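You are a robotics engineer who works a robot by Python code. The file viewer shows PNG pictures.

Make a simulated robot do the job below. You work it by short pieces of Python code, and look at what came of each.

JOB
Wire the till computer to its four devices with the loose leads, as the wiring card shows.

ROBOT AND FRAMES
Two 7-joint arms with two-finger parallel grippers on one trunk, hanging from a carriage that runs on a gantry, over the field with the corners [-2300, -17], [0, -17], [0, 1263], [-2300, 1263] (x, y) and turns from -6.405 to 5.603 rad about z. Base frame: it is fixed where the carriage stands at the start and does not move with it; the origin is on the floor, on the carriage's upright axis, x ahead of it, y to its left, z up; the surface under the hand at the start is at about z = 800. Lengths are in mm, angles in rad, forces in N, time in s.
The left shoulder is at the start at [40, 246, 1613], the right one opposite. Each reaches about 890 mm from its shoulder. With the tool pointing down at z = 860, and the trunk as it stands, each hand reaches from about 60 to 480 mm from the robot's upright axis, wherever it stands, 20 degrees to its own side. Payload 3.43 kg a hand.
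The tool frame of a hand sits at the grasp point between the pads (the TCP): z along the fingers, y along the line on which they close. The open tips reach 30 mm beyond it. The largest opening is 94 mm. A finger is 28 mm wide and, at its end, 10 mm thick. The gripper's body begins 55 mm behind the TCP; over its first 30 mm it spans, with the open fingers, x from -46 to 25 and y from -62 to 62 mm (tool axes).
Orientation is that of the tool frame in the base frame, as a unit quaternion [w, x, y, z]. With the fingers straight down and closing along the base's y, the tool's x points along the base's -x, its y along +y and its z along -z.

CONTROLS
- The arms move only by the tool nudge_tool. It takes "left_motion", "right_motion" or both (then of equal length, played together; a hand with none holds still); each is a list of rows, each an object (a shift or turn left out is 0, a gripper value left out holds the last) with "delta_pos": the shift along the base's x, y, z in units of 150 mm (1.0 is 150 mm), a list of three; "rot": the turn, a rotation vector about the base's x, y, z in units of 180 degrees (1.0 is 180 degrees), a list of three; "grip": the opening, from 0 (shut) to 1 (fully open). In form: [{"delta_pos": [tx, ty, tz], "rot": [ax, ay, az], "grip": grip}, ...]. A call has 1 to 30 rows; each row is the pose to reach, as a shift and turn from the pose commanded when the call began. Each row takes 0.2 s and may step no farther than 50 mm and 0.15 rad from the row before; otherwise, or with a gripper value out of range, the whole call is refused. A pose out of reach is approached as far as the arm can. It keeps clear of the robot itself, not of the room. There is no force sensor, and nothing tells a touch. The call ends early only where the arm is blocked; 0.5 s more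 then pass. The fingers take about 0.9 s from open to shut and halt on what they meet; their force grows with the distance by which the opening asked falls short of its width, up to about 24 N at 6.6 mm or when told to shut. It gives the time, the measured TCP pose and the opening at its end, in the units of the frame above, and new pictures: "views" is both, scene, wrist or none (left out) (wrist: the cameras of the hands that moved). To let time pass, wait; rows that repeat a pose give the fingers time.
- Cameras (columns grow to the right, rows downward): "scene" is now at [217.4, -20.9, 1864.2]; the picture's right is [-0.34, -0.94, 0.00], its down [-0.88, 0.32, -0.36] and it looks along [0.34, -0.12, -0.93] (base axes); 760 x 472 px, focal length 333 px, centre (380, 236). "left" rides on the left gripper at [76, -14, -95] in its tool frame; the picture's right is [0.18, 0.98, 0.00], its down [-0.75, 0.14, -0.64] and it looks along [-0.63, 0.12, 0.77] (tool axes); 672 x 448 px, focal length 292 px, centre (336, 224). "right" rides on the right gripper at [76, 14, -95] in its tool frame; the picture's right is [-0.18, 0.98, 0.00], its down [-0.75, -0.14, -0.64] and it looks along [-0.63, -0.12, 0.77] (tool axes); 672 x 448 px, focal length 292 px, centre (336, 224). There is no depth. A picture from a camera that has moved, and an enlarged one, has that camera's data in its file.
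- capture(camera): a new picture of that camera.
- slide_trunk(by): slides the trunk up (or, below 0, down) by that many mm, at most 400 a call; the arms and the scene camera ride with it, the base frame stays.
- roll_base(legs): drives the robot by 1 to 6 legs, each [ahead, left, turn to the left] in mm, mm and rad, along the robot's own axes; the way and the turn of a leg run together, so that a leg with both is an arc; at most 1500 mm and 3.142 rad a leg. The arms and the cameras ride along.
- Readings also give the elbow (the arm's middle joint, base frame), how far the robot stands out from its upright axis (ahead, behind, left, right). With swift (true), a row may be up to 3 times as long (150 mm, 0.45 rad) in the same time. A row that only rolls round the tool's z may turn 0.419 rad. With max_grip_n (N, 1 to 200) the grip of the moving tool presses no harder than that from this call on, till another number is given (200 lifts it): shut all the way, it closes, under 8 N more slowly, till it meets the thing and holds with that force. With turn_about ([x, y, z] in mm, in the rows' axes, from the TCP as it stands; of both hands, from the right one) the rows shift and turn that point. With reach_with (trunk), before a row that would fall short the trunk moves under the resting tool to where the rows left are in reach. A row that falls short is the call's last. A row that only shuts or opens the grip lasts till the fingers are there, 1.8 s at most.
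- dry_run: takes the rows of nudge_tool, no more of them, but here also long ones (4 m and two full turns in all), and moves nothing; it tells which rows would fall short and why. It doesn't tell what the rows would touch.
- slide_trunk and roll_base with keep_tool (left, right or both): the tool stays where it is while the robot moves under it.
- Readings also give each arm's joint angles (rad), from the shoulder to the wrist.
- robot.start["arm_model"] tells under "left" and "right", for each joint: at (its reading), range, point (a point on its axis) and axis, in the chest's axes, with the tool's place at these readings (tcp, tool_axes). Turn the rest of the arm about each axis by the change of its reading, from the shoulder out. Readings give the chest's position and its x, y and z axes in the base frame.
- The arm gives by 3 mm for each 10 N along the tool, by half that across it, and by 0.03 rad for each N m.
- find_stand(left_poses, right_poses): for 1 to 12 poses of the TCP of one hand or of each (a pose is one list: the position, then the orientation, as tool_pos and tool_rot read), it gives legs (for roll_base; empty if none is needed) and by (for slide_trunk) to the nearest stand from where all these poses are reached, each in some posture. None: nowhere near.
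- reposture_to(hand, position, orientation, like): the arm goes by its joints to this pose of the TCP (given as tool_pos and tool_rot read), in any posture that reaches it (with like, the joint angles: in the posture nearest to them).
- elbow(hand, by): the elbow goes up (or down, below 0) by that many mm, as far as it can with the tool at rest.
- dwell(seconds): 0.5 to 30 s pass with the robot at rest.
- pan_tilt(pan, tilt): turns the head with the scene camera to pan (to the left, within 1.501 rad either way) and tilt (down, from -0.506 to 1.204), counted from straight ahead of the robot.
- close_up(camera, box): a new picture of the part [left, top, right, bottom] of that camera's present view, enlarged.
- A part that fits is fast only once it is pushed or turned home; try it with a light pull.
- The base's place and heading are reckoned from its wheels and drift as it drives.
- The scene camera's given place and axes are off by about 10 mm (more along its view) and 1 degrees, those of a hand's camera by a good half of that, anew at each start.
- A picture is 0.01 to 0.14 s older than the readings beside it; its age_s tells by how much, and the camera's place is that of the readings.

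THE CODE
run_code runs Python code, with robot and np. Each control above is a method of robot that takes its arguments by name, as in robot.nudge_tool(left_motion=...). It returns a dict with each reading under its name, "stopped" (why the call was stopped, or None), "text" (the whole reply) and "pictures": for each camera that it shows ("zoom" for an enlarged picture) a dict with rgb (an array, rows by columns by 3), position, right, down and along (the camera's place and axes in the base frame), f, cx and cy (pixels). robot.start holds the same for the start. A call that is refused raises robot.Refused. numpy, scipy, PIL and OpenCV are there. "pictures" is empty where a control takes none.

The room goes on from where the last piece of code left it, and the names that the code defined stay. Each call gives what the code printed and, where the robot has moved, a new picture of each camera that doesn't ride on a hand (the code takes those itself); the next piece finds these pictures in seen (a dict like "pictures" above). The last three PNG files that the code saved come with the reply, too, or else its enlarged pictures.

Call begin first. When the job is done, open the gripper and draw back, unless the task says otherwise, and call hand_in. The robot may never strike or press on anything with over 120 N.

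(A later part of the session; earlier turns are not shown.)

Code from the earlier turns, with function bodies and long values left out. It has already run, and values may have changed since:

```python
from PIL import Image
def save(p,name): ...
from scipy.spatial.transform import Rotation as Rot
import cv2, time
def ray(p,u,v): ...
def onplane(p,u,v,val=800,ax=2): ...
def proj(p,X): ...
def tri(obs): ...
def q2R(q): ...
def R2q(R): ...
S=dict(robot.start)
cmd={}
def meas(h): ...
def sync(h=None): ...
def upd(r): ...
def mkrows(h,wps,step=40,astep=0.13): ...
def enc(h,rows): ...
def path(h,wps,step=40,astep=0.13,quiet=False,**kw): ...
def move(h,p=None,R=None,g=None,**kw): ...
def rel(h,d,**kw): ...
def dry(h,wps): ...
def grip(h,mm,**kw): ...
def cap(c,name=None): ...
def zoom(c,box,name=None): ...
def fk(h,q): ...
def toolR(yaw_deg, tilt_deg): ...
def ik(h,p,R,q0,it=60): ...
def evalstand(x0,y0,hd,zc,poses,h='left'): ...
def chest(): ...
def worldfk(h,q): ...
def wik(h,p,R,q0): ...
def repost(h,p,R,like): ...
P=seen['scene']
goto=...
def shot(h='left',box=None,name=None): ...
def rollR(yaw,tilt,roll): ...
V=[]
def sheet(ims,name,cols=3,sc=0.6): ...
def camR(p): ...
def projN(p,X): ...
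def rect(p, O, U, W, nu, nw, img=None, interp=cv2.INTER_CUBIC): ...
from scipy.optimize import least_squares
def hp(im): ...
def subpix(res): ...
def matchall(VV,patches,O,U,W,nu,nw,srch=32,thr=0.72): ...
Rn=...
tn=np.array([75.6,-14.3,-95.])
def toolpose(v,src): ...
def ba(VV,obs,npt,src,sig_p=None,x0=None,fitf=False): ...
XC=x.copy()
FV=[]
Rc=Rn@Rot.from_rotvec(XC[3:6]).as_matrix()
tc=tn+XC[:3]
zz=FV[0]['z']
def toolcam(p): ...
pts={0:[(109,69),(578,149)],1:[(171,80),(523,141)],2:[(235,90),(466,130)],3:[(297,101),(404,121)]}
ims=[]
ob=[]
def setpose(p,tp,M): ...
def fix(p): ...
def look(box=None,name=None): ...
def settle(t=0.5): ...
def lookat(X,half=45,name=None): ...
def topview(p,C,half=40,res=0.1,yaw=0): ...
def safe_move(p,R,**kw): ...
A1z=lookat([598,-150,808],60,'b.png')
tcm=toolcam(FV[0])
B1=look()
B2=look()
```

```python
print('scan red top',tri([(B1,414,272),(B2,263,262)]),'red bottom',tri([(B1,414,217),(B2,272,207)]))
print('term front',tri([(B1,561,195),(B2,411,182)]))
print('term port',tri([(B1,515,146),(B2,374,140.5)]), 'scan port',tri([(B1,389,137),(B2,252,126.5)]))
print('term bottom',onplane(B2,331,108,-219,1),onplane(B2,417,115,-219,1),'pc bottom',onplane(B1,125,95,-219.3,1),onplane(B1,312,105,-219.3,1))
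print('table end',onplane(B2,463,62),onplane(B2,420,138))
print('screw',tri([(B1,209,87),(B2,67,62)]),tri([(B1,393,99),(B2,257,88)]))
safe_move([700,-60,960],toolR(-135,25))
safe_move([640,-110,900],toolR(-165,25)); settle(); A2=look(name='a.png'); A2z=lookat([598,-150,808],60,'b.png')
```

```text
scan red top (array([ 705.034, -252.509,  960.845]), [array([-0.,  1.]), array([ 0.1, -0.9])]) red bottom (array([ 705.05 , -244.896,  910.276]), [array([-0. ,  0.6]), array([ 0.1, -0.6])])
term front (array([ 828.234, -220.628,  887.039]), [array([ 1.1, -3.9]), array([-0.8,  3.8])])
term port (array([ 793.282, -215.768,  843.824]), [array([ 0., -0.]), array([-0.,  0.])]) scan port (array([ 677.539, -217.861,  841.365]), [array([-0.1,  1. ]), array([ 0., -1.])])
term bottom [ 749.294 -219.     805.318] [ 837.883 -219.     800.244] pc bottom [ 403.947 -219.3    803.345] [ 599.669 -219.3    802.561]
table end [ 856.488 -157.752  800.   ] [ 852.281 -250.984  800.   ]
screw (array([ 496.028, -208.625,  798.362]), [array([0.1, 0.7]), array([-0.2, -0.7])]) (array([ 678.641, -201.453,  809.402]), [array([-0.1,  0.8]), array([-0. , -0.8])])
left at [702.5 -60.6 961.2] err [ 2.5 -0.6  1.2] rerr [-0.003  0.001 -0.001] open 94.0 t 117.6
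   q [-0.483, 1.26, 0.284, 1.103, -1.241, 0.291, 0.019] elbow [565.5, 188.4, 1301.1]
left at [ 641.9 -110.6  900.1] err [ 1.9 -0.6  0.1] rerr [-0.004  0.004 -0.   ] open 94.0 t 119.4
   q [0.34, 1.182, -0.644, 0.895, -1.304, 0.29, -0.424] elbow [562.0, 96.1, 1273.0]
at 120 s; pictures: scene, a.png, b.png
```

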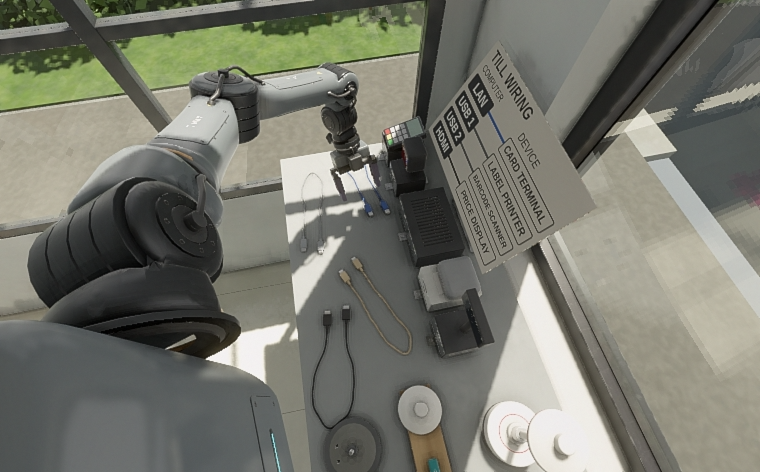

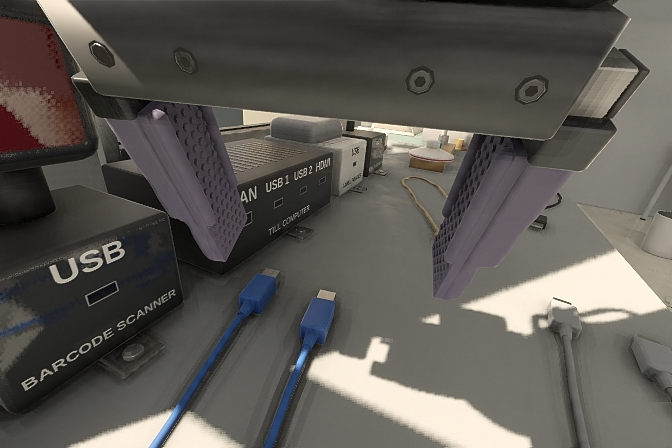

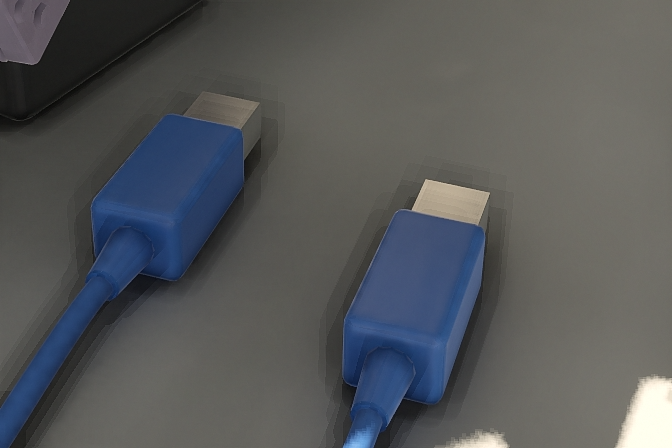

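```python
def rp(p,u,v): return (p,672-u,448-v)
for n,a,b in [('b2 far',(401,298),(426,179.5)),('b2 near',(405,388),(490,192)),('b1 far',(462,27),(203,92)),('b1 near',(466,81),(261,102))]:
    print(n,tri([rp(A1z,*a),rp(A2z,*b)]))
def rounded_box_pts(x0,x1,W,H,r,n=5):
    P=[]
    dirs=np.array([[np.cos(a)*np.cos(b),np.sin(a)*np.cos(b),np.sin(b)] for a in np.linspace(0,np.pi/2,n) for b in np.linspace(0,np.pi/2,n)])
    for sx,cx in((-1,x0+r),(1,x1-r)):
        for sy in(-1,1):
            for sz in(-1,1):
                P.append(np.array([cx,sy*(W/2-r),sz*(H/2-r)])+r*dirs*[sx,sy,sz])
    return np.vstack(P)
def tip_pts(d):
    Lt,Wt,Ht,ch,cw=d['Lt'],d['Wt'],d['Ht'],d['ch'],d['cw']
    return np.array([[x,sy*(Wt/2-k),sz*(Ht/2-k)] for x,k in((0,0),(Lt-ch,0),(Lt,cw)) for sy,sz in((-1,-1),(1,-1),(1,1),(-1,1))])
def overlay(p,pose,d,sc=2,crop=True,extra=None):
    o,M=pose; im=cv2.resize(np.ascontiguousarray(p['rgb']),None,fx=sc,fy=sc,interpolation=cv2.INTER_CUBIC)
    uv=projN(p,o+rounded_box_pts(-d['Lb'],0,d['Wb'],d['Hb'],d['r'])@M.T)*sc-0.5
    hull=cv2.convexHull((uv*16).astype('int32')); cv2.polylines(im,[hull],True,(0,255,0),1,cv2.LINE_AA,4)
    t=((projN(p,o+tip_pts(d)@M.T)*sc-0.5)*16).astype('int32')
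    for k in(4,8): cv2.polylines(im,[t[k:k+4]],True,(255,0,0),1,cv2.LINE_AA,4)
    for k in range(4): cv2.polylines(im,[t[k::4]],False,(255,0,0),1,cv2.LINE_AA,4)
    if extra is not None:
        for e in extra: cv2.polylines(im,[((projN(p,e)*sc-0.5)*16).astype('int32')],True,(255,255,0),1,cv2.LINE_AA,4)
    return im[::-1,::-1]
def flat(x,y,z,yaw): return np.array([x,y,z],float),Rot.from_euler('z',yaw,degrees=True).as_matrix()
Image.fromarray(np.hstack([topview(A1z,[600,-150,813],45,0.15),topview(A2z,[600,-150,813],45,0.15)])).save('a.png')
```

```text
b2 far (array([ 585.35 , -139.025,  813.375]), [array([-0.1,  1.4]), array([-0.9, -0.6])])
b2 near (array([ 582.697, -127.795,  813.34 ]), [array([-0.1,  1.7]), array([-1. , -0.6])])
b1 far (array([ 582.953, -188.618,  812.77 ]), [array([-0.1,  1.5]), array([-1. , -0.9])])
b1 near (array([ 580.71 , -176.867,  813.374]), [array([-0.1,  1.4]), array([-0.9, -0.8])])
at 120 s; pictures: a.png
```

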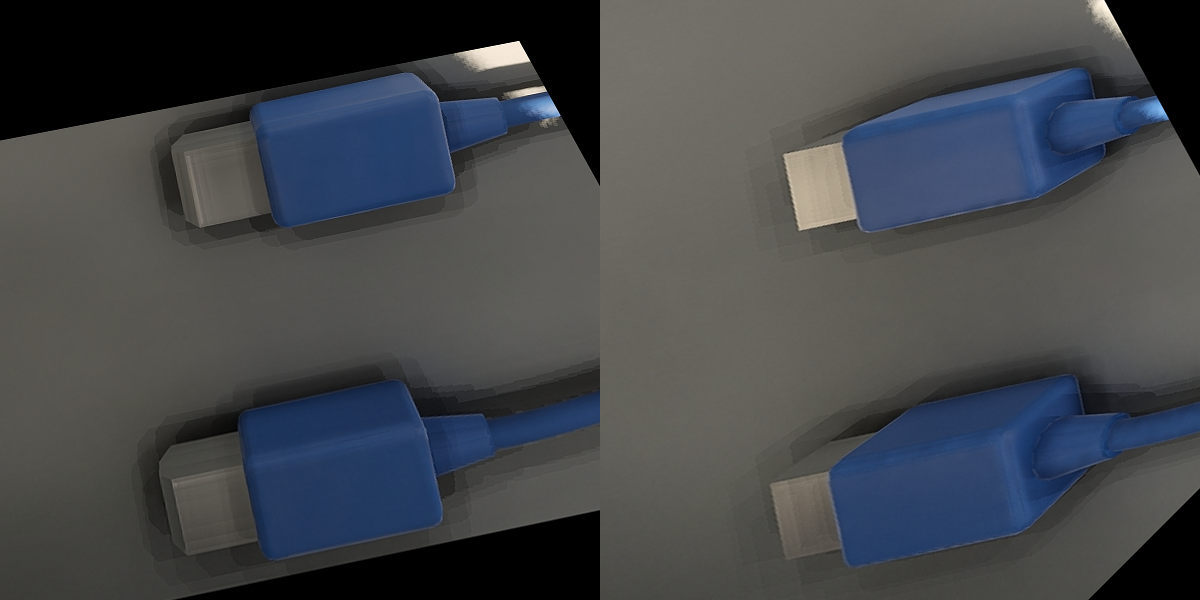

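```python
from scipy.ndimage import map_coordinates
def hit_box(o,X,lo,hi):
    d=X-o
    with np.errstate(divide='ignore',invalid='ignore'):
        t1=(np.array(lo)-o)/d; t2=(np.array(hi)-o)/d
    tn_=np.minimum(t1,t2).max(1); tf=np.maximum(t1,t2).min(1)
    return (tn_<tf)&(tn_<1)&(tf>0)
def parts(d): return [rounded_box_pts(-d['Lb'],0,d['Wb'],d['Hb'],d['r']),tip_pts(d)]
def edge_samples(p,pose,d,srch,spacing=4,w=None,minx=None):
    o,M=pose; img=cv2.GaussianBlur(p['rgb'].astype('float32'),(0,0),0.8); out=[]; co=M.T@(p['position']-o)
    for pi,P in enumerate(parts(d)):
        uv=projN(p,o+P@M.T); idx=cv2.convexHull(uv.astype('float32'),returnPoints=False)[:,0]
        nx=np.roll(idx,-1); Ls=np.linalg.norm(uv[nx]-uv[idx],axis=1); cum=np.r_[0,np.cumsum(Ls)]
        s=np.arange(0,cum[-1],spacing); k=np.searchsorted(cum,s,'right')-1; t=(s-cum[k])/Ls[k]; a,b=idx[k],nx[k]
        X=P[a]*(1-t[:,None])+P[b]*t[:,None]; u=projN(p,o+X@M.T); tg=(uv[b]-uv[a])/Ls[k][:,None]; nr=np.c_[tg[:,1],-tg[:,0]]
        ok=(u>srch+3).all(1)&(u[:,0]<672-srch-3)&(u[:,1]<448-srch-3)
        far=co+(X-co)*1.3
        ok&=~hit_box(co,far if pi==0 else X,[-d['Lb']-45,-5.5,-5.5],[-d['Lb'],5.5,5.5])
        if pi==1: ok&=~hit_box(co,X,[-d['Lb'],-d['Wb']/2-.2,-d['Hb']/2+.1],[0.1,d['Wb']/2+.2,d['Hb']/2-.1])
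        elif co[0]>0: ok&=~hit_box(co,X,[0.1,-d['Wt']/2-.5,-d['Ht']/2-.5],[d['Lt'],d['Wt']/2+.5,d['Ht']/2+.5])
        if minx is not None: ok&=X[:,0]<minx
        if w is not None:
            tp,TM=p['T']; Xt=(o+X@M.T-tp)@TM
            for sg in(-1,1):
                ys=sorted([sg*(w/2-0.3),sg*(w/2+14)]); ok&=~hit_box(tc,Xt,[-14,ys[0],-55],[14,ys[1],30.5])
                ys=sorted([sg*(w/2-2),sg*(w/2+14)]); ok&=~hit_box(tc,Xt,[10,ys[0],-55],[16,ys[1],0])
        rs=np.arange(-srch,srch+.01,0.5)
        for i in np.where(ok)[0]:
            g=u[i]+rs[:,None,None]*nr[i]+np.arange(-2,3)[None,:,None]*tg[i]-0.5
            c=np.stack([map_coordinates(img[...,ch],[g[...,1],g[...,0]],order=1).mean(1) for ch in range(3)],1)
            gr=np.linalg.norm(c[2:]-c[:-2],axis=1); sc=gr*np.exp(-0.5*(rs[1:-1]/srch*1.2)**2); j=sc.argmax()
            if gr[j]<2.5 or j==0 or j==len(gr)-1: continue
            den=gr[j-1]-2*gr[j]+gr[j+1]; off=rs[j+1]+(np.clip(0.25*(gr[j-1]-gr[j+1])/den,-.5,.5) if den<0 else 0)
            out.append((pi,a[i],b[i],t[i],u[i]+off*nr[i],nr[i],min(1,gr[j]/8)))
    return out
def fitplug(pics,pose,d,free=(1,1,1,0,0,1),dims=(),srchs=(14,8,4,3),w=None,sig=None,shift=False,quiet=False,minx=None):
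    o0,M0=pose; d0=dict(d); nd=len(dims); x=np.zeros(6+nd+2*len(pics))
    sg=np.array(sig if sig is not None else [(20 if i<3 else 0.3) if f else 1e-4 for i,f in enumerate(free)],float)
    def un(x):
        dd=dict(d0)
        for k,n in enumerate(dims): dd[n]=d0[n]+x[6+k]
        return (o0+M0@x[:3],M0@Rot.from_rotvec(x[3:6]).as_matrix()),dd
    for s in srchs:
        ps,dd=un(x); E=[]
        for n,p in enumerate(pics):
            p2=dict(p); p2['cx']=p['cx']+x[6+nd+2*n]; p2['cy']=p['cy']+x[7+nd+2*n]
            e=edge_samples(p2,ps,dd,s,w=w,minx=minx); E.append([np.array(z) for z in zip(*e)])
        def f(x):
            (o,M),dd=un(x); PP=parts(dd); off=len(PP[0]); PP=np.vstack(PP); r=[]
            for n,(p,e) in enumerate(zip(pics,E)):
                pi,a,b,t,u,nr,wt=e; X=PP[a+pi*off]*(1-t[:,None])+PP[b+pi*off]*t[:,None]
                r.append(((projN(p,o+X@M.T)+x[6+nd+2*n:8+nd+2*n]-u)*nr).sum(1)*wt)
            r=np.concatenate(r); c=max(0.7,s/6); r=np.sign(r)*c*np.sqrt(np.log1p((r/c)**2))
            return np.r_[r,x[:6]/sg*2,x[6:6+nd]/2,x[6+nd:]/(2 if shift else 1e-4)]
        sol=least_squares(f,x,x_scale='jac'); x=sol.x
    ps,dd=un(x); n=sum(len(e[0]) for e in E)
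    if not quiet: print('fit n',n,'rms %.2f'%np.sqrt(np.mean(sol.fun[:n]**2)),'o',ps[0],'ypr',Rot.from_matrix(ps[1]).as_euler('ZYX',degrees=True),{k:round(dd[k],2) for k in dims},x[6+nd:] if shift else '')
    return ps,dd
dL=dict(Lb=26,Wb=17,Hb=14,r=1.8,Lt=13,Wt=11.7,Ht=8.2,ch=1.8,cw=1.4)
b2,dL=fitplug([A1z,A2z],flat(595,-131,809,192),dL,dims=('Lb','Wb','Hb','r','Lt','Wt','Ht','ch','cw'),shift=True,srchs=(14,10,8,4,3))
b1,dL1=fitplug([A1z,A2z],flat(593,-180.5,809,191),dL,dims=('Lb','Wb','Hb','r','Lt','Wt','Ht','ch','cw'),shift=True,srchs=(14,10,8,4,3))
Image.fromarray(overlay(A1z,b2,dL)).save('a.png');Image.fromarray(overlay(A2z,b2,dL)).save('b.png')
```

```text
fit n 324 rms 0.25 o [ 594.421 -131.378  808.941] ypr [-168.205    0.       0.   ] {'Lb': np.float64(27.95), 'Wb': np.float64(16.06), 'Hb': np.float64(13.78), 'r': np.float64(2.07), 'Lt': np.float64(12.9), 'Wt': np.float64(11.93), 'Ht': np.float64(7.24), 'ch': np.float64(1.95), 'cw': np.float64(1.09)} [ 0.231 -1.302  1.079  0.617]
fit n 289 rms 0.28 o [ 592.566 -180.727  808.989] ypr [-168.23   -0.     -0.  ] {'Lb': np.float64(27.9), 'Wb': np.float64(16.3), 'Hb': np.float64(14.0), 'r': np.float64(2.22), 'Lt': np.float64(12.86), 'Wt': np.float64(11.95), 'Ht': np.float64(7.62), 'ch': np.float64(1.86), 'cw': np.float64(1.14)} [ 0.359 -1.729  0.946  0.673]
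Traceback (most recent call last):
  File "code32", line 63, in <module>
    Image.fromarray(overlay(A1z,b2,dL)).save('a.png');Image.fromarray(overlay(A2z,b2,dL)).save('b.png')
                    ~~~~~~~^^^^^^^^^^^
  File "code31", line 22, in overlay
    for k in range(4): cv2.polylines(im,[t[k::4]],False,(255,0,0),1,cv2.LINE_AA,4)
                       ~~~~~~~~~~~~~^^^^^^^^^^^^^^^^^^^^^^^^^^^^^^^^^^^^^^^^^^^^^^
cv2.error: OpenCV(4.12.0) /io/opencv/modules/imgproc/src/drawing.cpp:2458: error: (-215:Assertion failed) p.checkVector(2, CV_32S) >= 0 in function 'polylines'
at 120 s; pictures: none, as the robot has not moved
```

```python
def overlay(p,pose,d,sc=2,extra=None):
    o,M=pose; im=cv2.resize(np.ascontiguousarray(p['rgb']),None,fx=sc,fy=sc,interpolation=cv2.INTER_CUBIC)
    I=lambda X: np.ascontiguousarray(((projN(p,X)*sc-0.5)*16).astype('int32'))
    cv2.polylines(im,[cv2.convexHull(I(o+rounded_box_pts(-d['Lb'],0,d['Wb'],d['Hb'],d['r'])@M.T))],True,(0,255,0),1,cv2.LINE_AA,4)
    t=o+tip_pts(d)@M.T
    for k in(4,8): cv2.polylines(im,[I(t[k:k+4])],True,(255,0,0),1,cv2.LINE_AA,4)
    for k in range(4): cv2.polylines(im,[I(t[k::4])],False,(255,0,0),1,cv2.LINE_AA,4)
    if extra is not None:
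        for e in extra: cv2.polylines(im,[I(e)],True,(255,255,0),1,cv2.LINE_AA,4)
    return np.ascontiguousarray(im[::-1,::-1])
dL=dict(Lb=28,Wb=16,Hb=14,r=2.0,Lt=13,Wt=12,Ht=7.6,ch=2.0,cw=1.15)
Image.fromarray(overlay(A1z,b2,dL)).save('a.png');Image.fromarray(overlay(A2z,b2,dL)).save('b.png')
```

```text
at 120 s; pictures: a.png, b.png
```

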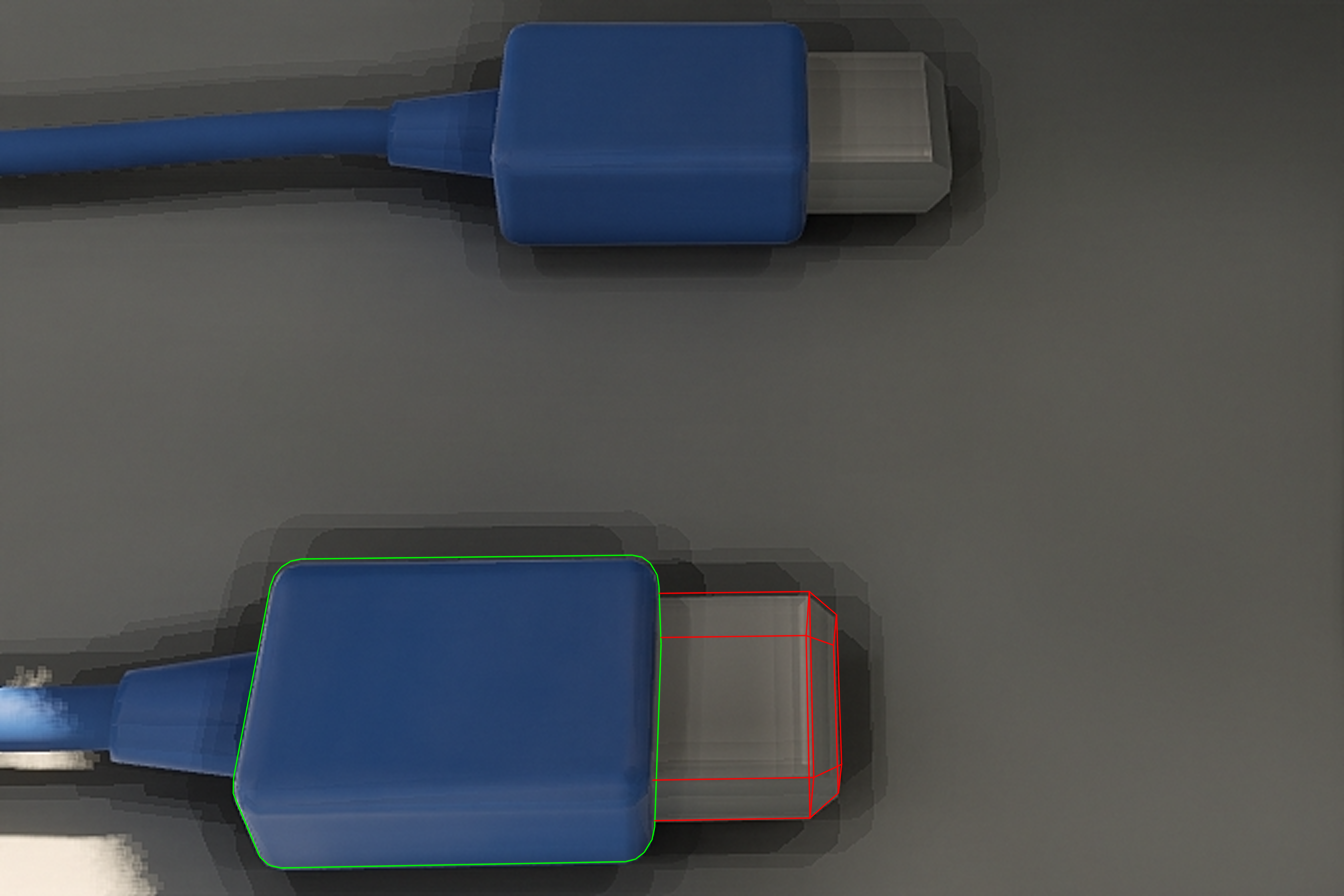

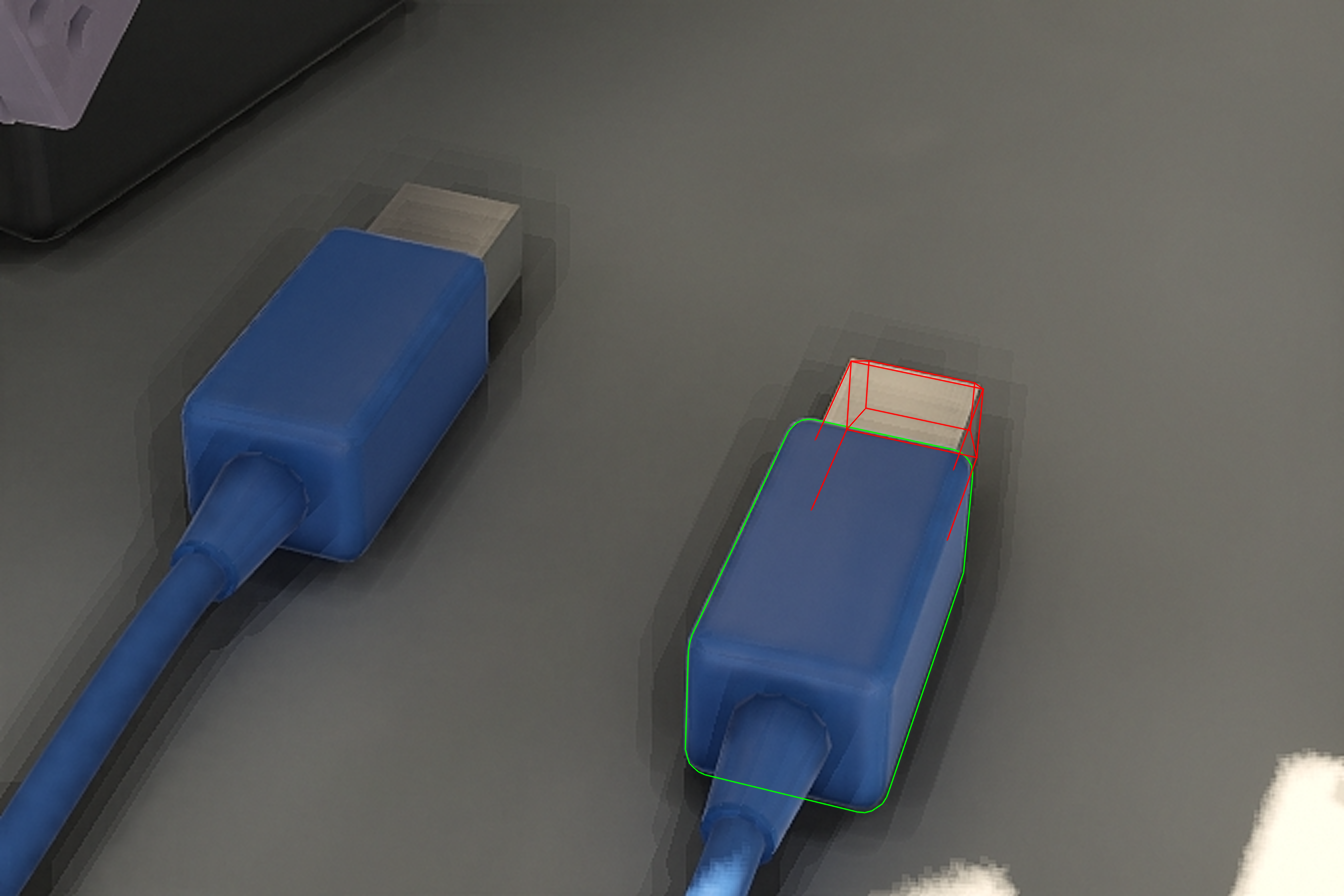

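```python
def gmask(w):
    m=np.full((448,672),255,'uint8'); p=toolcam(FV[0])
    cv2.fillPoly(m,[np.array([[0,448],[40,425],[116,303],[578,346],[672,440],[672,448]])],0)
    for sg in(-1,1):
        for (z0,z1,a,b,xx) in((-2,31,-1,12,15),(-70,1,-3,17,16)):
            P=np.array([[x,sg*(w/2+y),z] for x in(-xx,xx) for y in(a,b) for z in(z0,z1)])
            cv2.fillConvexPoly(m,cv2.convexHull(projN(p,P).astype('int32')),0)
    return cv2.erode(m,np.ones((3,3),'uint8'))
grip('left',0)
safe_move([690,-70,930],toolR(-125,25))
V2=[]
for p,y,t in [([745,-110,885],-90,30),([745,-140,870],-90,38),([800,-120,890],-100,30),([735,-130,880],-70,32),([630,-140,875],-90,38),([580,-110,885],-90,30),([380,-135,875],-90,38),([380,-110,890],-110,30),([265,-135,875],-90,38),([265,-110,890],-110,30),([215,-110,890],-75,30)]:
    if safe_move(p,toolR(y,t),quiet=True):
        settle(); v=shot(); v['mask']=gmask(0); V2.append(v)
sheet([(v['rgb']*(0.6+0.4*v['mask'][...,None]/255))[::-1,::-1] for v in V2],'a.png')
```

```text
left open 0.0 None
left at [689.5 -71.  930.3] err [-0.5 -1.   0.3] rerr [ 0.002 -0.001 -0.002] open 0.0 t 122.9
   q [-0.651, 1.304, 0.215, 1.243, -0.925, 0.351, 0.365] elbow [567.9, 194.6, 1317.6]
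   q [-0.311, 1.098, 0.101, 1.03, -0.796, 0.143, 0.691] elbow [542.9, 186.4, 1245.3]
   q [-0.182, 1.025, 0.033, 0.915, -0.721, 0.236, 0.595] elbow [533.2, 167.0, 1222.8]
   q [0.588, 1.091, -1.056, 0.314, -0.791, 0.705, 0.531] elbow [550.5, 52.2, 1254.0]
   q [-0.321, 1.351, -0.442, 1.281, -0.215, 0.042, 1.494] elbow [571.5, 171.8, 1310.3]
   q [-0.454, 1.388, -0.485, 1.515, 0.017, 0.065, 1.278] elbow [575.0, 180.9, 1317.6]
   q [-0.565, 1.546, -0.511, 1.74, 0.028, -0.108, 1.405] elbow [584.2, 163.0, 1366.8]
   q [-0.475, 1.15, -0.59, 2.033, 0.171, -0.539, 0.99] elbow [539.9, 215.6, 1254.2]
   q [-0.44, 1.353, -0.581, 2.084, -0.122, -0.4, 1.007] elbow [569.5, 183.2, 1309.0]
   q [-0.421, 0.829, -0.728, 2.096, 0.382, -0.754, 0.59] elbow [471.6, 235.5, 1166.4]
   q [-0.375, 1.049, -0.668, 2.189, -0.108, -0.726, 0.799] elbow [522.3, 209.7, 1218.8]
   q [-0.347, 0.604, -0.958, 2.147, 0.995, -1.023, 0.213] elbow [405.9, 226.2, 1117.7]
at 142 s; pictures: scene, a.png
```

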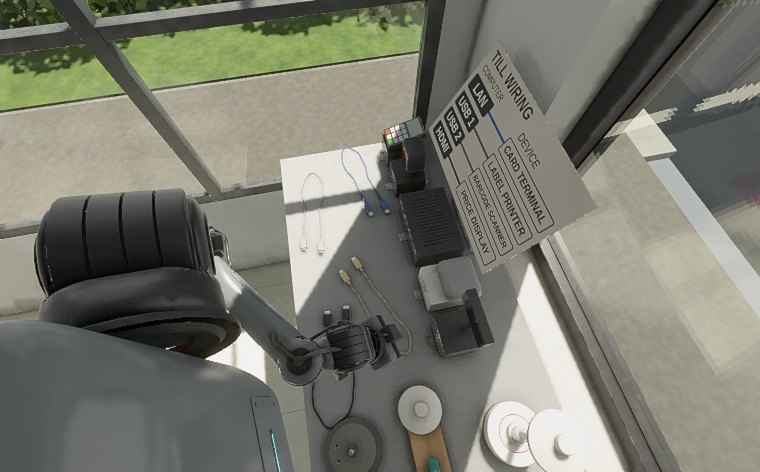

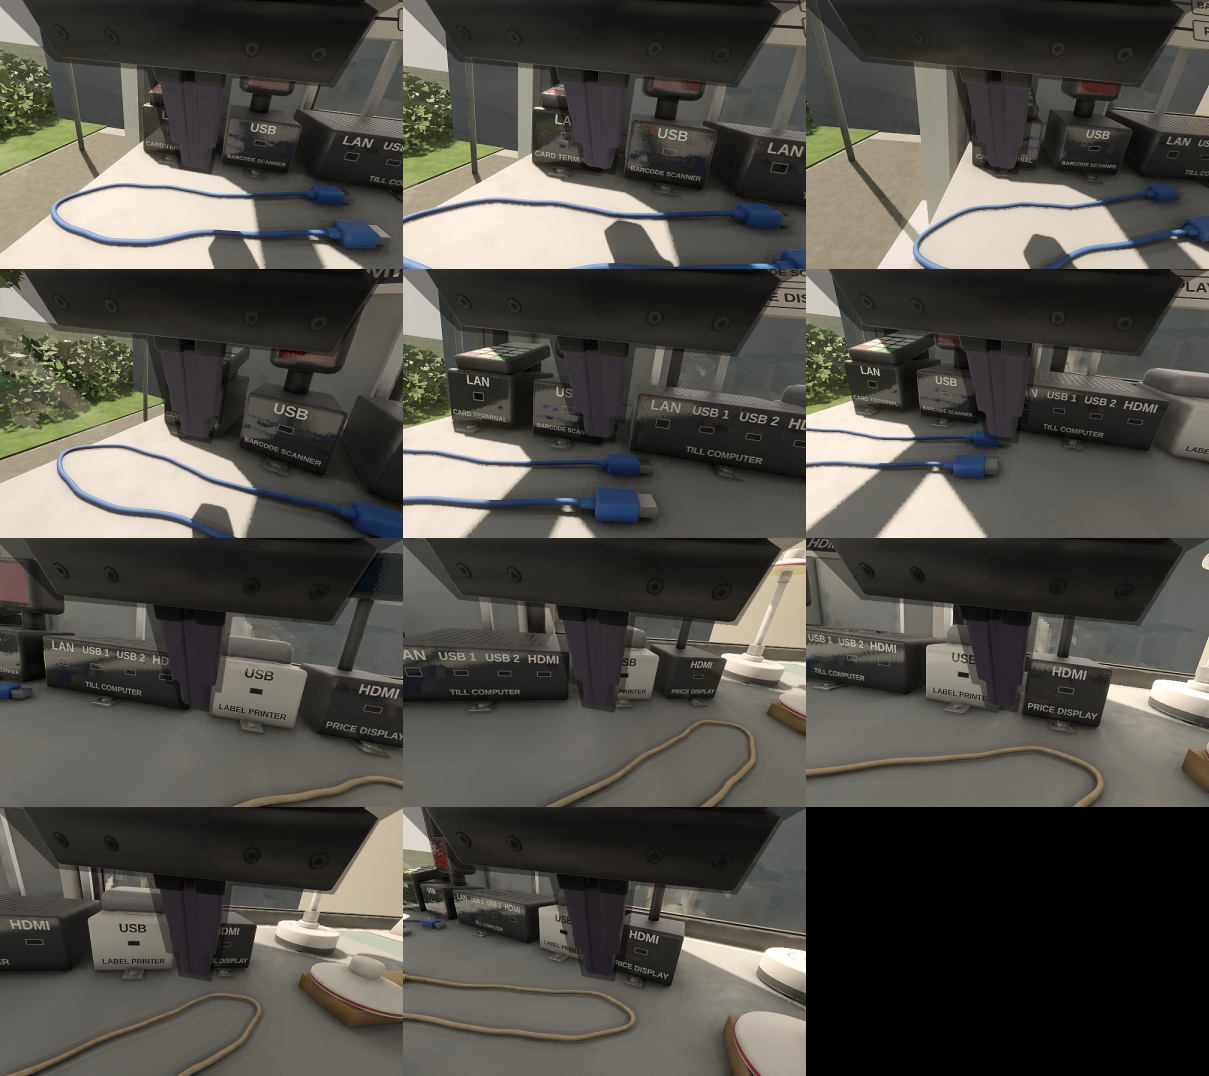

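```python
safe_move([500,-100,910],toolR(-90,30),quiet=True)
grip('left',94)
for p,y,t in [([700,-110,890],-90,30),([775,-130,878],-90,32),([760,-110,890],-72,28)]:
    if safe_move(p,toolR(y,t),quiet=True):
        settle(); v=shot(); v['mask']=gmask(94); V2.append(v)
VA=V+V2
O=[850,-219.3,880];U=[-1/3,0,0];W=[0,0,-1/3]
ims=[rect(fix(V2[k]),O,U,W,2100,240) for k in (12,1,4,7,9,8)]
Image.fromarray(np.vstack(ims)).resize((1400,960)).save('a.png')
```

```text
q [-0.819, 1.686, -0.387, 2.004, 0.175, -0.321, 1.473] elbow [593.2, 134.6, 1399.2]
left open 93.8 None
   q [-0.553, 1.419, -0.278, 1.344, -0.229, 0.229, 1.248] elbow [576.2, 177.5, 1332.6]
   q [0.044, 1.189, -0.457, 0.812, -0.618, 0.386, 0.819] elbow [557.5, 133.2, 1262.5]
   q [-0.414, 1.264, -0.112, 1.178, -0.501, 0.086, 1.267] elbow [565.2, 180.8, 1288.0]
at 151 s; pictures: scene, a.png
```

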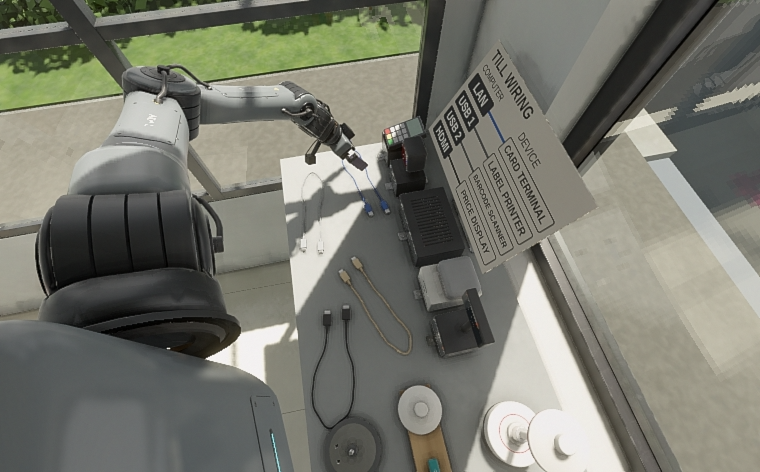

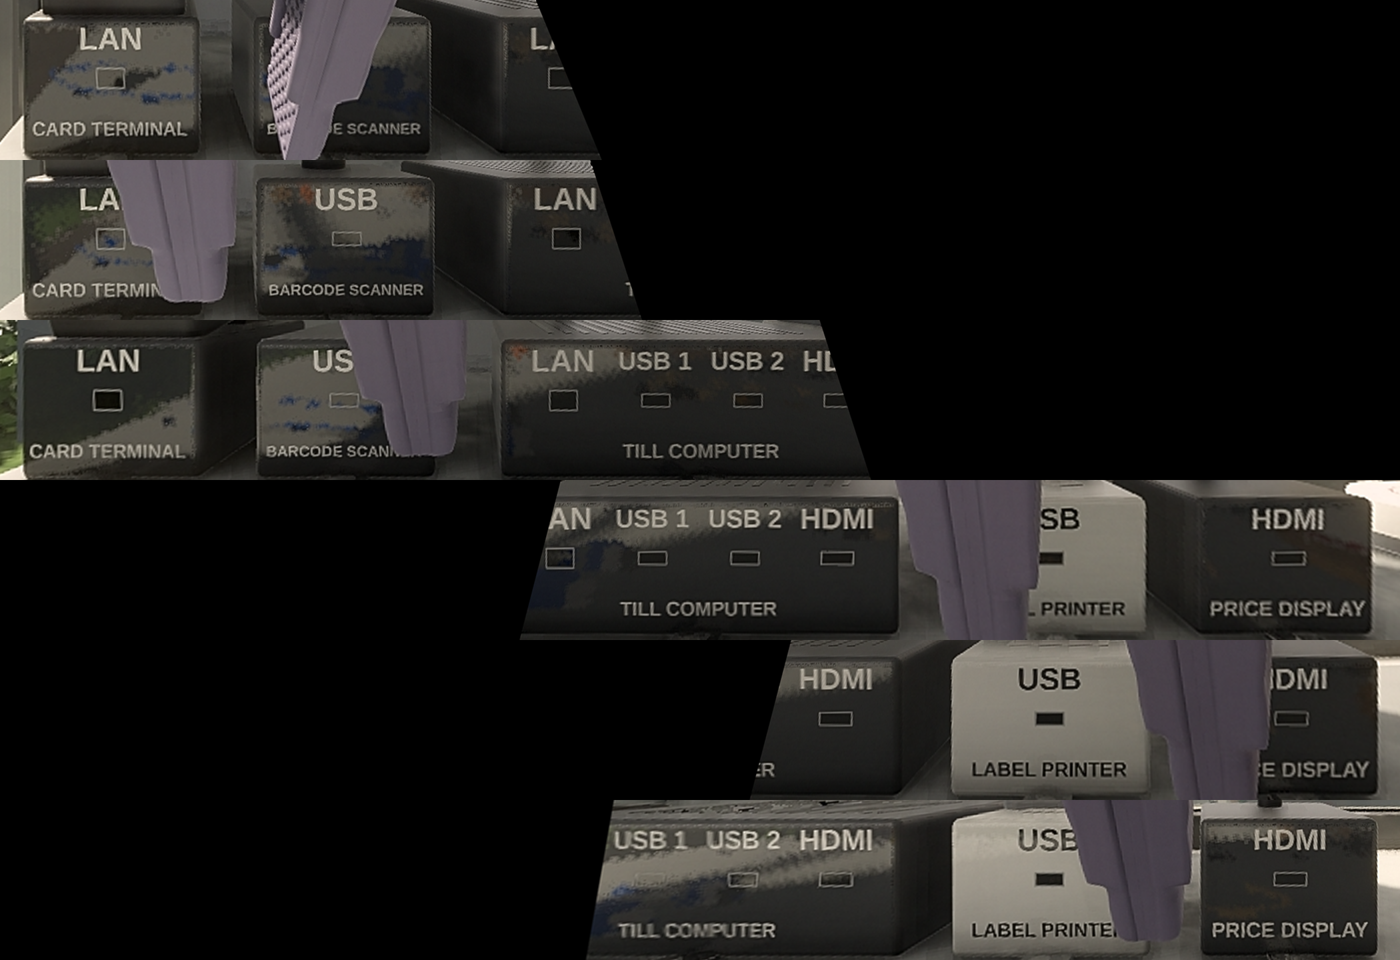

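```python
n0=len(V); PP_=[]
def addp(k,px,py,hw,hh): PP_.append((n0+k,int(px*1.5),int(py*1.5),int(hw*3),int(hh*3)))
for k,cx in((12,110),(1,346),(9,1049),(8,1290)):
    addp(k,cx,78,11,8); addp(k,cx,39,18,8)
    for dx in(-52,0,52): addp(k,cx+dx,129,13,5.5)
for k,cx in((4,563),(4,655),(7,745),(7,837)): addp(k,cx,79,11,8); addp(k,cx,40,19,8)
for cx in(645,700,752): addp(7,cx,129,13,5.5)
VF=[dict(fix(v),mask=v.get('mask',gmask(94))) for v in VA]
obs=matchall(VF,PP_,O,U,W,2100,240,srch=20,thr=0.75); print(len(obs),np.bincount([o[1] for o in obs]))
def ba2(VV,obs,npt):
    nv=len(VV); X0=np.array([onplane(VV[[o for o in obs if o[1]==k][0][0]],*[o for o in obs if o[1]==k][0][2],-219.3,1) for k in range(npt)])
    ni=np.array([o[0] for o in obs]);ki=np.array([o[1] for o in obs]);uv=np.array([o[2] for o in obs])
    TP=np.array([v['T'][0] for v in VV]);TM=np.array([v['T'][1] for v in VV]); F=np.array([[v['f'],v['cx'],v['cy']] for v in VV])
    def un(x):
        Rc_=Rn@Rot.from_rotvec(x[3:6]).as_matrix(); tc_=tn+x[:3]; X=x[6:6+3*npt].reshape(-1,3); D=x[6+3*npt:].reshape(nv,6)
        return Rc_,tc_,X,D,TP+D[:,:3],Rot.from_rotvec(D[:,3:]).as_matrix()@TM
    def f(x):
        Rc_,tc_,X,D,tp,M=un(x); cp=tp+M@tc_; CR=M@Rc_
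        d=np.einsum('nij,ni->nj',CR[ni],X[ki]-cp[ni]); e=(d[:,:2]/d[:,2:]*F[ni,:1]+F[ni,1:]-uv)/0.08
        return np.r_[e.ravel(),(D[:,:3]/0.8).ravel(),(D[:,3:]/0.002).ravel(),(x[:3]-XC[:3])/[1,0.3,1],(x[3:6]-XC[3:6])/0.004]
    s=least_squares(f,np.r_[XC[:6],X0.ravel(),np.zeros(6*nv)],loss='soft_l1',x_scale='jac',max_nfev=60)
    r=f(s.x)[:2*len(obs)]*0.08; print('px median',np.median(abs(r)),'max',abs(r).max(),'mount',s.x[:3],s.x[3:6]*1e3)
    return un(s.x)
Rc2,tc2,XM,D,tps,Ms=ba2(VF,obs,len(PP_)); print(XM); print(D*[1,1,1,1e3,1e3,1e3])
```

```text
314 [ 4  7  8  7  9  8 10 13 14 12  9  5 12  9  7  5  5  5  5  5 11  9 15 18 17 17  7  6 20 18 17]
px median 0.010808840909533046 max 0.12116581589793896 mount [-0.141 -2.726  7.208] [ 4.768  2.263 -2.088]
[[ 794.376 -218.861  840.939]
 [ 794.443 -219.192  860.431]
 [ 820.4   -219.189  815.526]
 [ 794.443 -219.24   815.482]
 [ 768.444 -219.218  815.464]
 [ 677.528 -218.86   841.22 ]
 [ 677.425 -219.195  860.64 ]
 [ 703.298 -219.215  815.978]
 [ 677.464 -219.215  815.958]
 [ 651.612 -219.207  815.908]
 [ 324.702 -218.942  841.22 ]
 [ 324.761 -219.261  860.596]
 [ 350.519 -219.276  815.945]
 [ 324.746 -219.293  815.923]
 [ 298.92  -219.274  815.835]
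 [ 204.505 -218.967  841.431]
 [ 204.42  -219.311  860.945]
 [ 230.367 -219.349  816.079]
 [ 204.438 -219.362  816.056]
 [ 178.487 -219.352  815.997]
 [ 568.526 -218.841  841.701]
 [ 568.478 -219.224  860.834]
 [ 522.721 -218.873  841.718]
 [ 522.595 -219.198  860.888]
 [ 476.326 -218.883  840.589]
 [ 476.459 -219.202  859.815]
 [ 430.509 -218.994  840.572]
 [ 430.525 -219.265  859.797]
 [ 526.253 -219.241  815.568]
 [ 498.682 -219.207  815.579]
 [ 472.748 -219.236  815.545]]
[[ 0.035 -0.329 -0.005  1.358 -0.164 -0.447]
 [ 0.159  0.002 -0.301  0.25   0.544  0.752]
 [-0.448 -0.113 -0.157  0.68  -0.227 -0.192]
 [-0.012 -0.436 -0.465 -0.213  0.659 -0.52 ]
 [-0.105  0.013 -0.505 -0.283 -0.951  0.244]
 [ 0.079 -0.283 -0.087  0.372  0.843 -0.885]
 [-0.043  0.028 -0.163  0.583 -0.043  0.399]
 [ 0.189  0.196  0.451  0.307  0.396  0.426]
 [ 0.661 -0.113 -0.203  0.25  -0.033  0.273]
 [ 0.206  0.423  0.181 -0.17   0.015 -0.349]
 [ 0.466  0.125  0.861 -1.011  0.034  0.239]
 [ 0.035  0.265  0.239 -0.638 -0.504 -0.961]
 [ 0.428 -0.505 -0.153 -0.099 -1.09   0.361]
 [-0.628  0.332 -0.132 -0.688 -0.239  0.574]
 [-0.23  -0.766 -0.22  -0.24   0.653  0.3  ]
 [ 0.062 -0.066  0.646 -0.333  0.746 -0.718]
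 [ 0.329  0.202  0.385  0.789  0.716  0.58 ]
 [ 0.345 -0.177  0.391 -0.658  0.04   0.646]
 [-0.271  0.637  0.043  0.219  0.777 -1.426]
 [-0.393  0.02   0.267  0.537 -0.956  0.375]
 [ 0.009 -0.833 -0.377 -0.252 -0.312 -0.043]
 [-0.443  0.293 -0.723  0.042  0.244 -0.144]
 [-0.63  -0.085  0.522 -0.811 -0.327  0.363]
 [-0.09   0.778 -0.102  0.045 -0.323 -0.896]
 [ 0.18   0.231 -0.138 -0.086  0.483 -0.091]]
at 151 s; pictures: none, as the robot has not moved
```

```python
Rc,tc=Rc2,tc2
VB=[setpose(v,tp,M) for v,tp,M in zip(VF,tps,Ms)]
YF=-219.2; RES=4
def ortho(v,y): return rect(v,[850,y,880],[-1/RES,0,0],[0,0,-1/RES],700*RES,80*RES)
def omask(v,y):
    m=rect(v,[850,y,880],[-1/RES,0,0],[0,0,-1/RES],700*RES,80*RES,v['mask'],cv2.INTER_NEAREST)>0
    xs=850-np.arange(700*RES)/RES; d=np.stack([xs-v['position'][0],0*xs+y-v['position'][1],0*xs+840-v['position'][2]],1)
    dep=d@np.array(v['along']); dist=np.linalg.norm(d,axis=1); sc=v['f']/np.maximum(dep,1)*(abs(d[:,1])/dist)*(dep>0)
    return m*(sc[None,:]**4)
def mosaic(y):
    acc=0;ws=0
    for v in VB:
        w=omask(v,y); acc=acc+cv2.cvtColor(ortho(v,y),cv2.COLOR_RGB2GRAY)*w; ws=ws+w
    return (acc/np.maximum(ws,1e-9)).astype('float32')
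MO=mosaic(YF); MP=mosaic(-218.9)
Image.fromarray(np.vstack([MO[:,:1400],MO[:,1400:]]).clip(0,255).astype('uint8')).save('a.png')
def hpg(g): return cv2.GaussianBlur(g,(0,0),1.5)-cv2.GaussianBlur(g,(0,0),7)
HP=hpg(MP); PORT={}
for n,x in dict(tLAN=794.4,sUSB=677.5,LAN=568.5,U1=522.6,U2=476.4,HDMI=430.5,pUSB=324.7,dHDMI=204.5).items():
    ci,cj=int(round((850-x)*RES)),int(round((880-841)*RES)); T=HP[cj-28:cj+29,ci-44:ci+45][::-1,::-1].copy()
    s,mx=subpix(cv2.matchTemplate(HP[cj-38:cj+39,ci-54:ci+55],T,cv2.TM_CCOEFF_NORMED)); s=(s-10)/2
    PORT[n]=np.array([850-(ci+s[0])/RES,YF,880-(cj+s[1])/RES]); print(n,PORT[n],mx)
```

```text
tLAN [ 794.325 -219.2    840.914] 0.9094247817993164
sUSB [ 677.253 -219.2    840.926] 0.9614693522453308
LAN [ 568.286 -219.2    840.918] 0.9825917482376099
U1 [ 522.28  -219.2    840.948] 0.9766783714294434
U2 [ 476.296 -219.2    840.965] 0.981906533241272
HDMI [ 430.312 -219.2    840.97 ] 0.9817764163017273
pUSB [ 324.354 -219.2    840.991] 0.9971351027488708
dHDMI [ 204.446 -219.2    841.005] 0.9890029430389404
at 151 s; pictures: a.png
```

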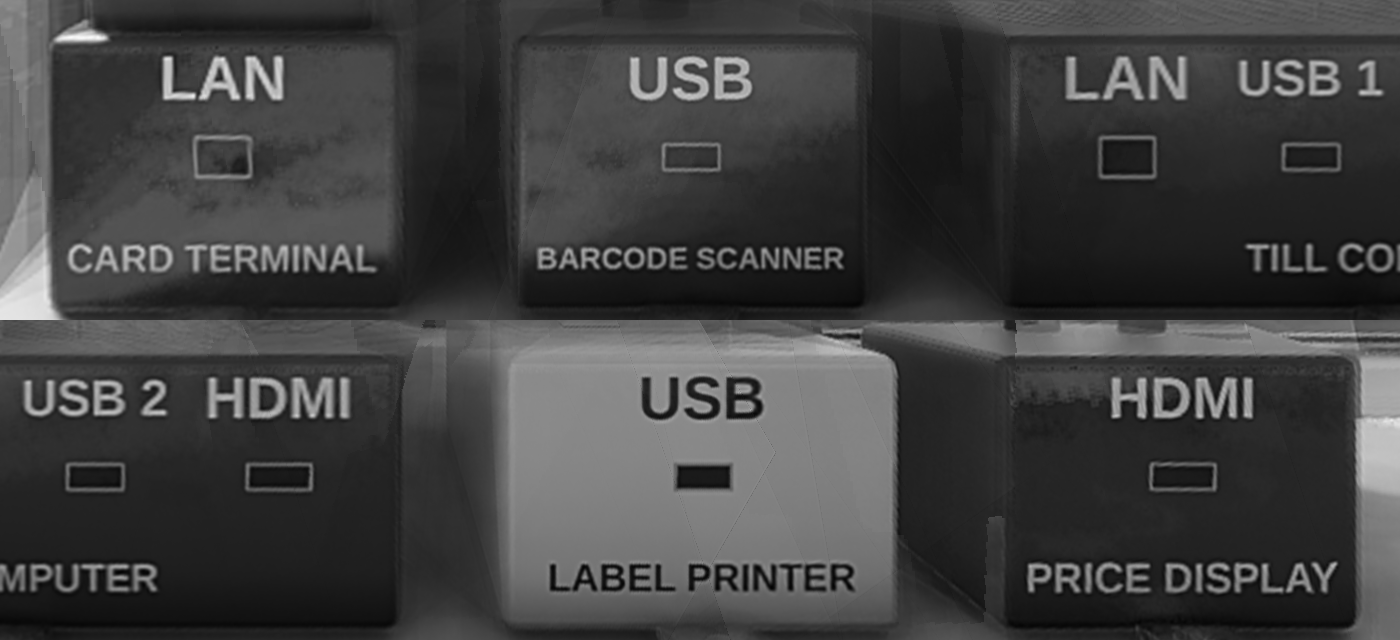

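```python
HO=hpg(MO); LP=[]
for cx in (794.3,677.3,324.4,204.4):
    for dx in(-27,-9,9,27): LP.append((cx+dx,815.7,10,5.5))
    for dx in(-9,9): LP.append((cx+dx,860.5,10,7.5))
for cx in (568.3,522.3,476.3,430.3):
    for dx in(-9.5,9.5): LP.append((cx+dx,860.5,10,7.5))
for cx in (529,509,489,469): LP.append((cx,815.7,10,5.5))
def localize(p,w=None,srch=4,quiet=False):
    p=dict(p); p['mask']=gmask(S['left_opening'] if w is None else w)
    tp0,M0=p['T']
    for it in range(2):
        G=hpg(cv2.cvtColor(ortho(p,YF),cv2.COLOR_RGB2GRAY).astype('float32')); Mk=omask(p,YF); X=[];UV=[];Wt=[]
        s_=int((srch if it==0 else 1.5)*RES)
        for cx,cz,hw,hh in LP:
            ci,cj,a,b=int(round((850-cx)*RES)),int(round((880-cz)*RES)),int(hw*RES),int(hh*RES)
            mk=Mk[cj-b:cj+b+1,ci-a:ci+a+1].min()
            if mk<0.55**4: continue
            s,mx=subpix(cv2.matchTemplate(G[cj-b-s_:cj+b+s_+1,ci-a-s_:ci+a+s_+1],HO[cj-b:cj+b+1,ci-a:ci+a+1],cv2.TM_CCOEFF_NORMED))
            if s is None or mx<0.8: continue
            s=s-s_; X.append([850-ci/RES,YF,880-cj/RES]); UV.append(projN(p,[850-(ci+s[0])/RES,YF,880-(cj+s[1])/RES])); Wt.append(0.06 if mx>0.92 else 0.15)
        if len(X)<3: print('localize: too few',len(X)); return p
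        X,UV,Wt=np.array(X),np.array(UV),np.array(Wt)
        mk=lambda x: setpose(p,tp0+x[:3],Rot.from_rotvec(x[3:]).as_matrix()@M0)
        f=lambda x: np.r_[((projN(mk(x),X)-UV)/Wt[:,None]).ravel(),x[:3]/2.0,x[3:]/0.003]
        s=least_squares(f,np.zeros(6),loss='soft_l1',x_scale=[1,1,1,.003,.003,.003]); p=mk(s.x)
    if not quiet: print('loc n',len(X),'med px %.2f'%np.median(abs(projN(p,X)-UV)),'shift',s.x[:3],s.x[3:]*1e3,'sd',np.sqrt(np.diag(np.linalg.inv(s.jac.T@s.jac)))[:3])
    p['shift']=s.x
    return p
localize(look());
r=upd(robot.pan_tilt(pan=-0.9,tilt=0.9)); P3=r['pictures']['scene']
```

```text
loc n 8 med px 0.01 shift [ 0.217  0.246 -0.15 ] [-0.211  0.72  -0.338] sd [0.217 0.16  0.204]
at 153 s; pictures: scene
```

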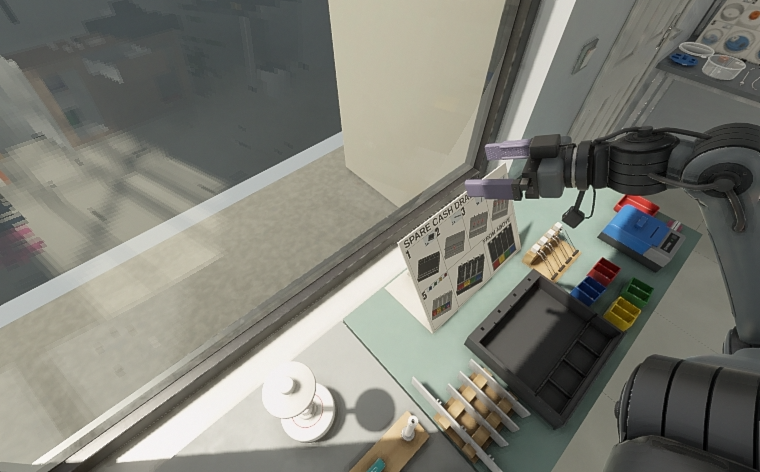

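```python
print(tri([(P,416,167),(P3,397,242)]), tri([(P,528,165),(P3,504,163)]))
print(S['right_tool_pos'], robot.capture(camera='right')['pictures']['right']['position'])
```

```text
(array([-374.343, -413.702, 1069.59 ]), [array([-0.2,  0.2]), array([ 0.1, -0.4])]) (array([-800.388, -414.944, 1063.924]), [array([-0.6,  0.8]), array([ 0.2, -1.2])])
[-463.3, -286.4, 1310.5] [-489.6 -169.1 1280.2]
at 153 s; pictures: none, as the robot has not moved
```

```python
safe_move([660,-10,980],toolR(-95,25))
goto(0,50,S['robot x, y, heading'][2])
r=upd(robot.slide_trunk(by=-40)); sync(); print(S['chest position'],S['left_tool_pos'],S['right_tool_pos'])
upd(robot.pan_tilt(pan=1.2,tilt=1.05))
safe_move([560,-110,890],toolR(-90,25)); grip('left',94); settle(); p1=localize(look(),srch=8)
safe_move([730,-110,890],toolR(-90,25)); settle(); p2=localize(look(),srch=8)
```

```text
left at [659.3 -10.5 980.9] err [-0.7 -0.5  0.9] rerr [-0.004 -0.008 -0.002] open 93.8 t 155.0
   q [-1.133, 0.92, 0.902, 1.717, -0.963, -0.012, 0.81] elbow [504.3, 322.6, 1305.5]
None [-0.3, 54.4, -1.413]
[-0.8, 51.4, 1363.4] [657.8, -78.2, 941.1] [-464.4, -355.8, 1269.5]
left at [ 563.6 -110.4  890. ] err [ 3.6 -0.4  0. ] rerr [ 0.     0.002 -0.005] open 93.8 t 160.9
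   q [-0.822, 0.642, 0.707, 1.895, -1.042, -0.386, 0.819] elbow [438.5, 258.0, 1166.0]
left open 93.8 None
loc n 14 med px 0.01 shift [-0.354  0.435 -0.021] [-0.228  0.664 -0.038] sd [0.032 0.065 0.103]
left at [ 730.4 -109.6  890.1] err [0.4 0.4 0.1] rerr [-0.001  0.003 -0.005] open 93.8 t 163.3
   q [-0.62, 0.96, 0.649, 1.253, -1.08, -0.082, 0.599] elbow [520.5, 179.5, 1200.7]
loc n 12 med px 0.01 shift [ 0.78  -0.469 -0.023] [0.687 1.047 0.09 ] sd [0.073 0.077 0.117]
at 164 s; pictures: scene
```

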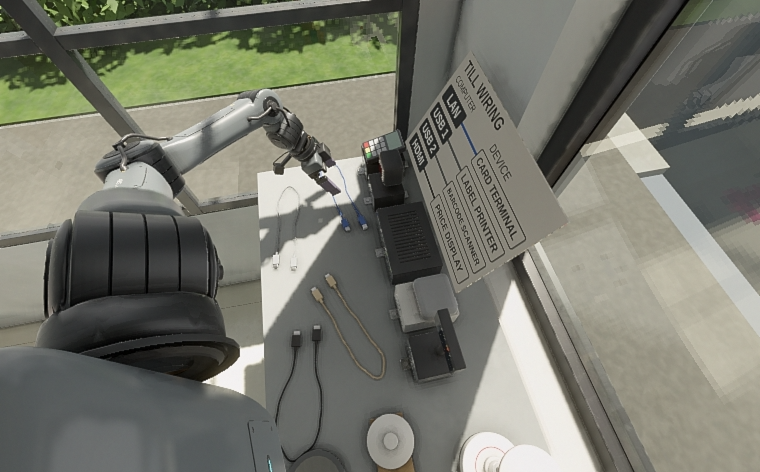

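```python
def vis(quiet=True):
    p=localize(look(),quiet=quiet); return p
safe_move([785,-140,880],toolR(-90,15)); settle()
for d in [(0,0,0),(1,0,0),(1,0,0),(-1,0,0),(0,0,1),(0,0,-1),(0,0,-1),(0,-5,0),(0,-5,0),(0,-5,0),(0,15,0),(0,0,0)]:
    rel('left',d,quiet=True); settle(); p=vis()
    print(d,'vis-cmd',p['T'][0]-cmd['left'][0],(Rot.from_matrix(p['T'][1])*cmd['left'][1].inv()).as_rotvec()*1e3,'shift',p['shift'][:3],S['time'])
```

```text
left at [ 785.9 -139.5  879. ] err [ 0.9  0.5 -1. ] rerr [ 0.002  0.001 -0.   ] open 93.8 t 164.9
   q [-0.037, 1.145, 0.072, 0.784, -1.147, -0.093, 0.527] elbow [557.5, 74.9, 1221.3]
(0, 0, 0) vis-cmd [ 0.772  0.979 -1.702] [2.089 2.408 0.769] shift [-0.115 -0.065 -0.485] 166.3
(1, 0, 0) vis-cmd [ 0.949  0.87  -0.686] [ 0.615  1.811 -1.351] shift [ 0.067  0.527 -0.008] 167.3
(1, 0, 0) vis-cmd [ 0.413  1.368 -0.887] [1.489 2.188 0.388] shift [ 0.132 -0.063  0.424] 168.5
(-1, 0, 0) vis-cmd [ 0.374  1.651 -1.157] [0.318 1.8   0.535] shift [0.303 0.184 0.237] 169.5
(0, 0, 1) vis-cmd [ 0.485  1.664 -1.024] [ 0.984  1.913 -0.154] shift [ 0.562 -0.767  0.119] 170.5
(0, 0, -1) vis-cmd [ 0.475  1.626 -0.039] [ 1.031  1.899 -0.326] shift [ 0.555 -0.804  0.155] 171.3
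(0, 0, -1) vis-cmd [ 0.372  1.675 -0.244] [-0.756  1.511  0.22 ] shift [ 0.436 -0.223  0.622] 172.2
(0, -5, 0) vis-cmd [0.499 0.661 0.184] [0.867 1.934 0.53 ] shift [0.392 0.013 0.424] 173.4
(0, -5, 0) vis-cmd [0.436 0.316 0.26 ] [1.14  1.934 0.522] shift [ 0.914 -0.047  0.008] 174.6
(0, -5, 0) vis-cmd [-0.167  0.259  0.043] [1.894 1.819 0.646] shift [ 0.152 -0.406  0.058] 175.7
(0, 15, 0) vis-cmd [0.406 0.353 0.044] [ 0.527  1.776 -1.217] shift [-0.145  0.661 -0.043] 176.8
(0, 0, 0) vis-cmd [0.414 0.35  0.106] [ 0.684  1.673 -1.077] shift [-0.137  0.66  -0.034] 177.5
at 178 s; pictures: scene
```

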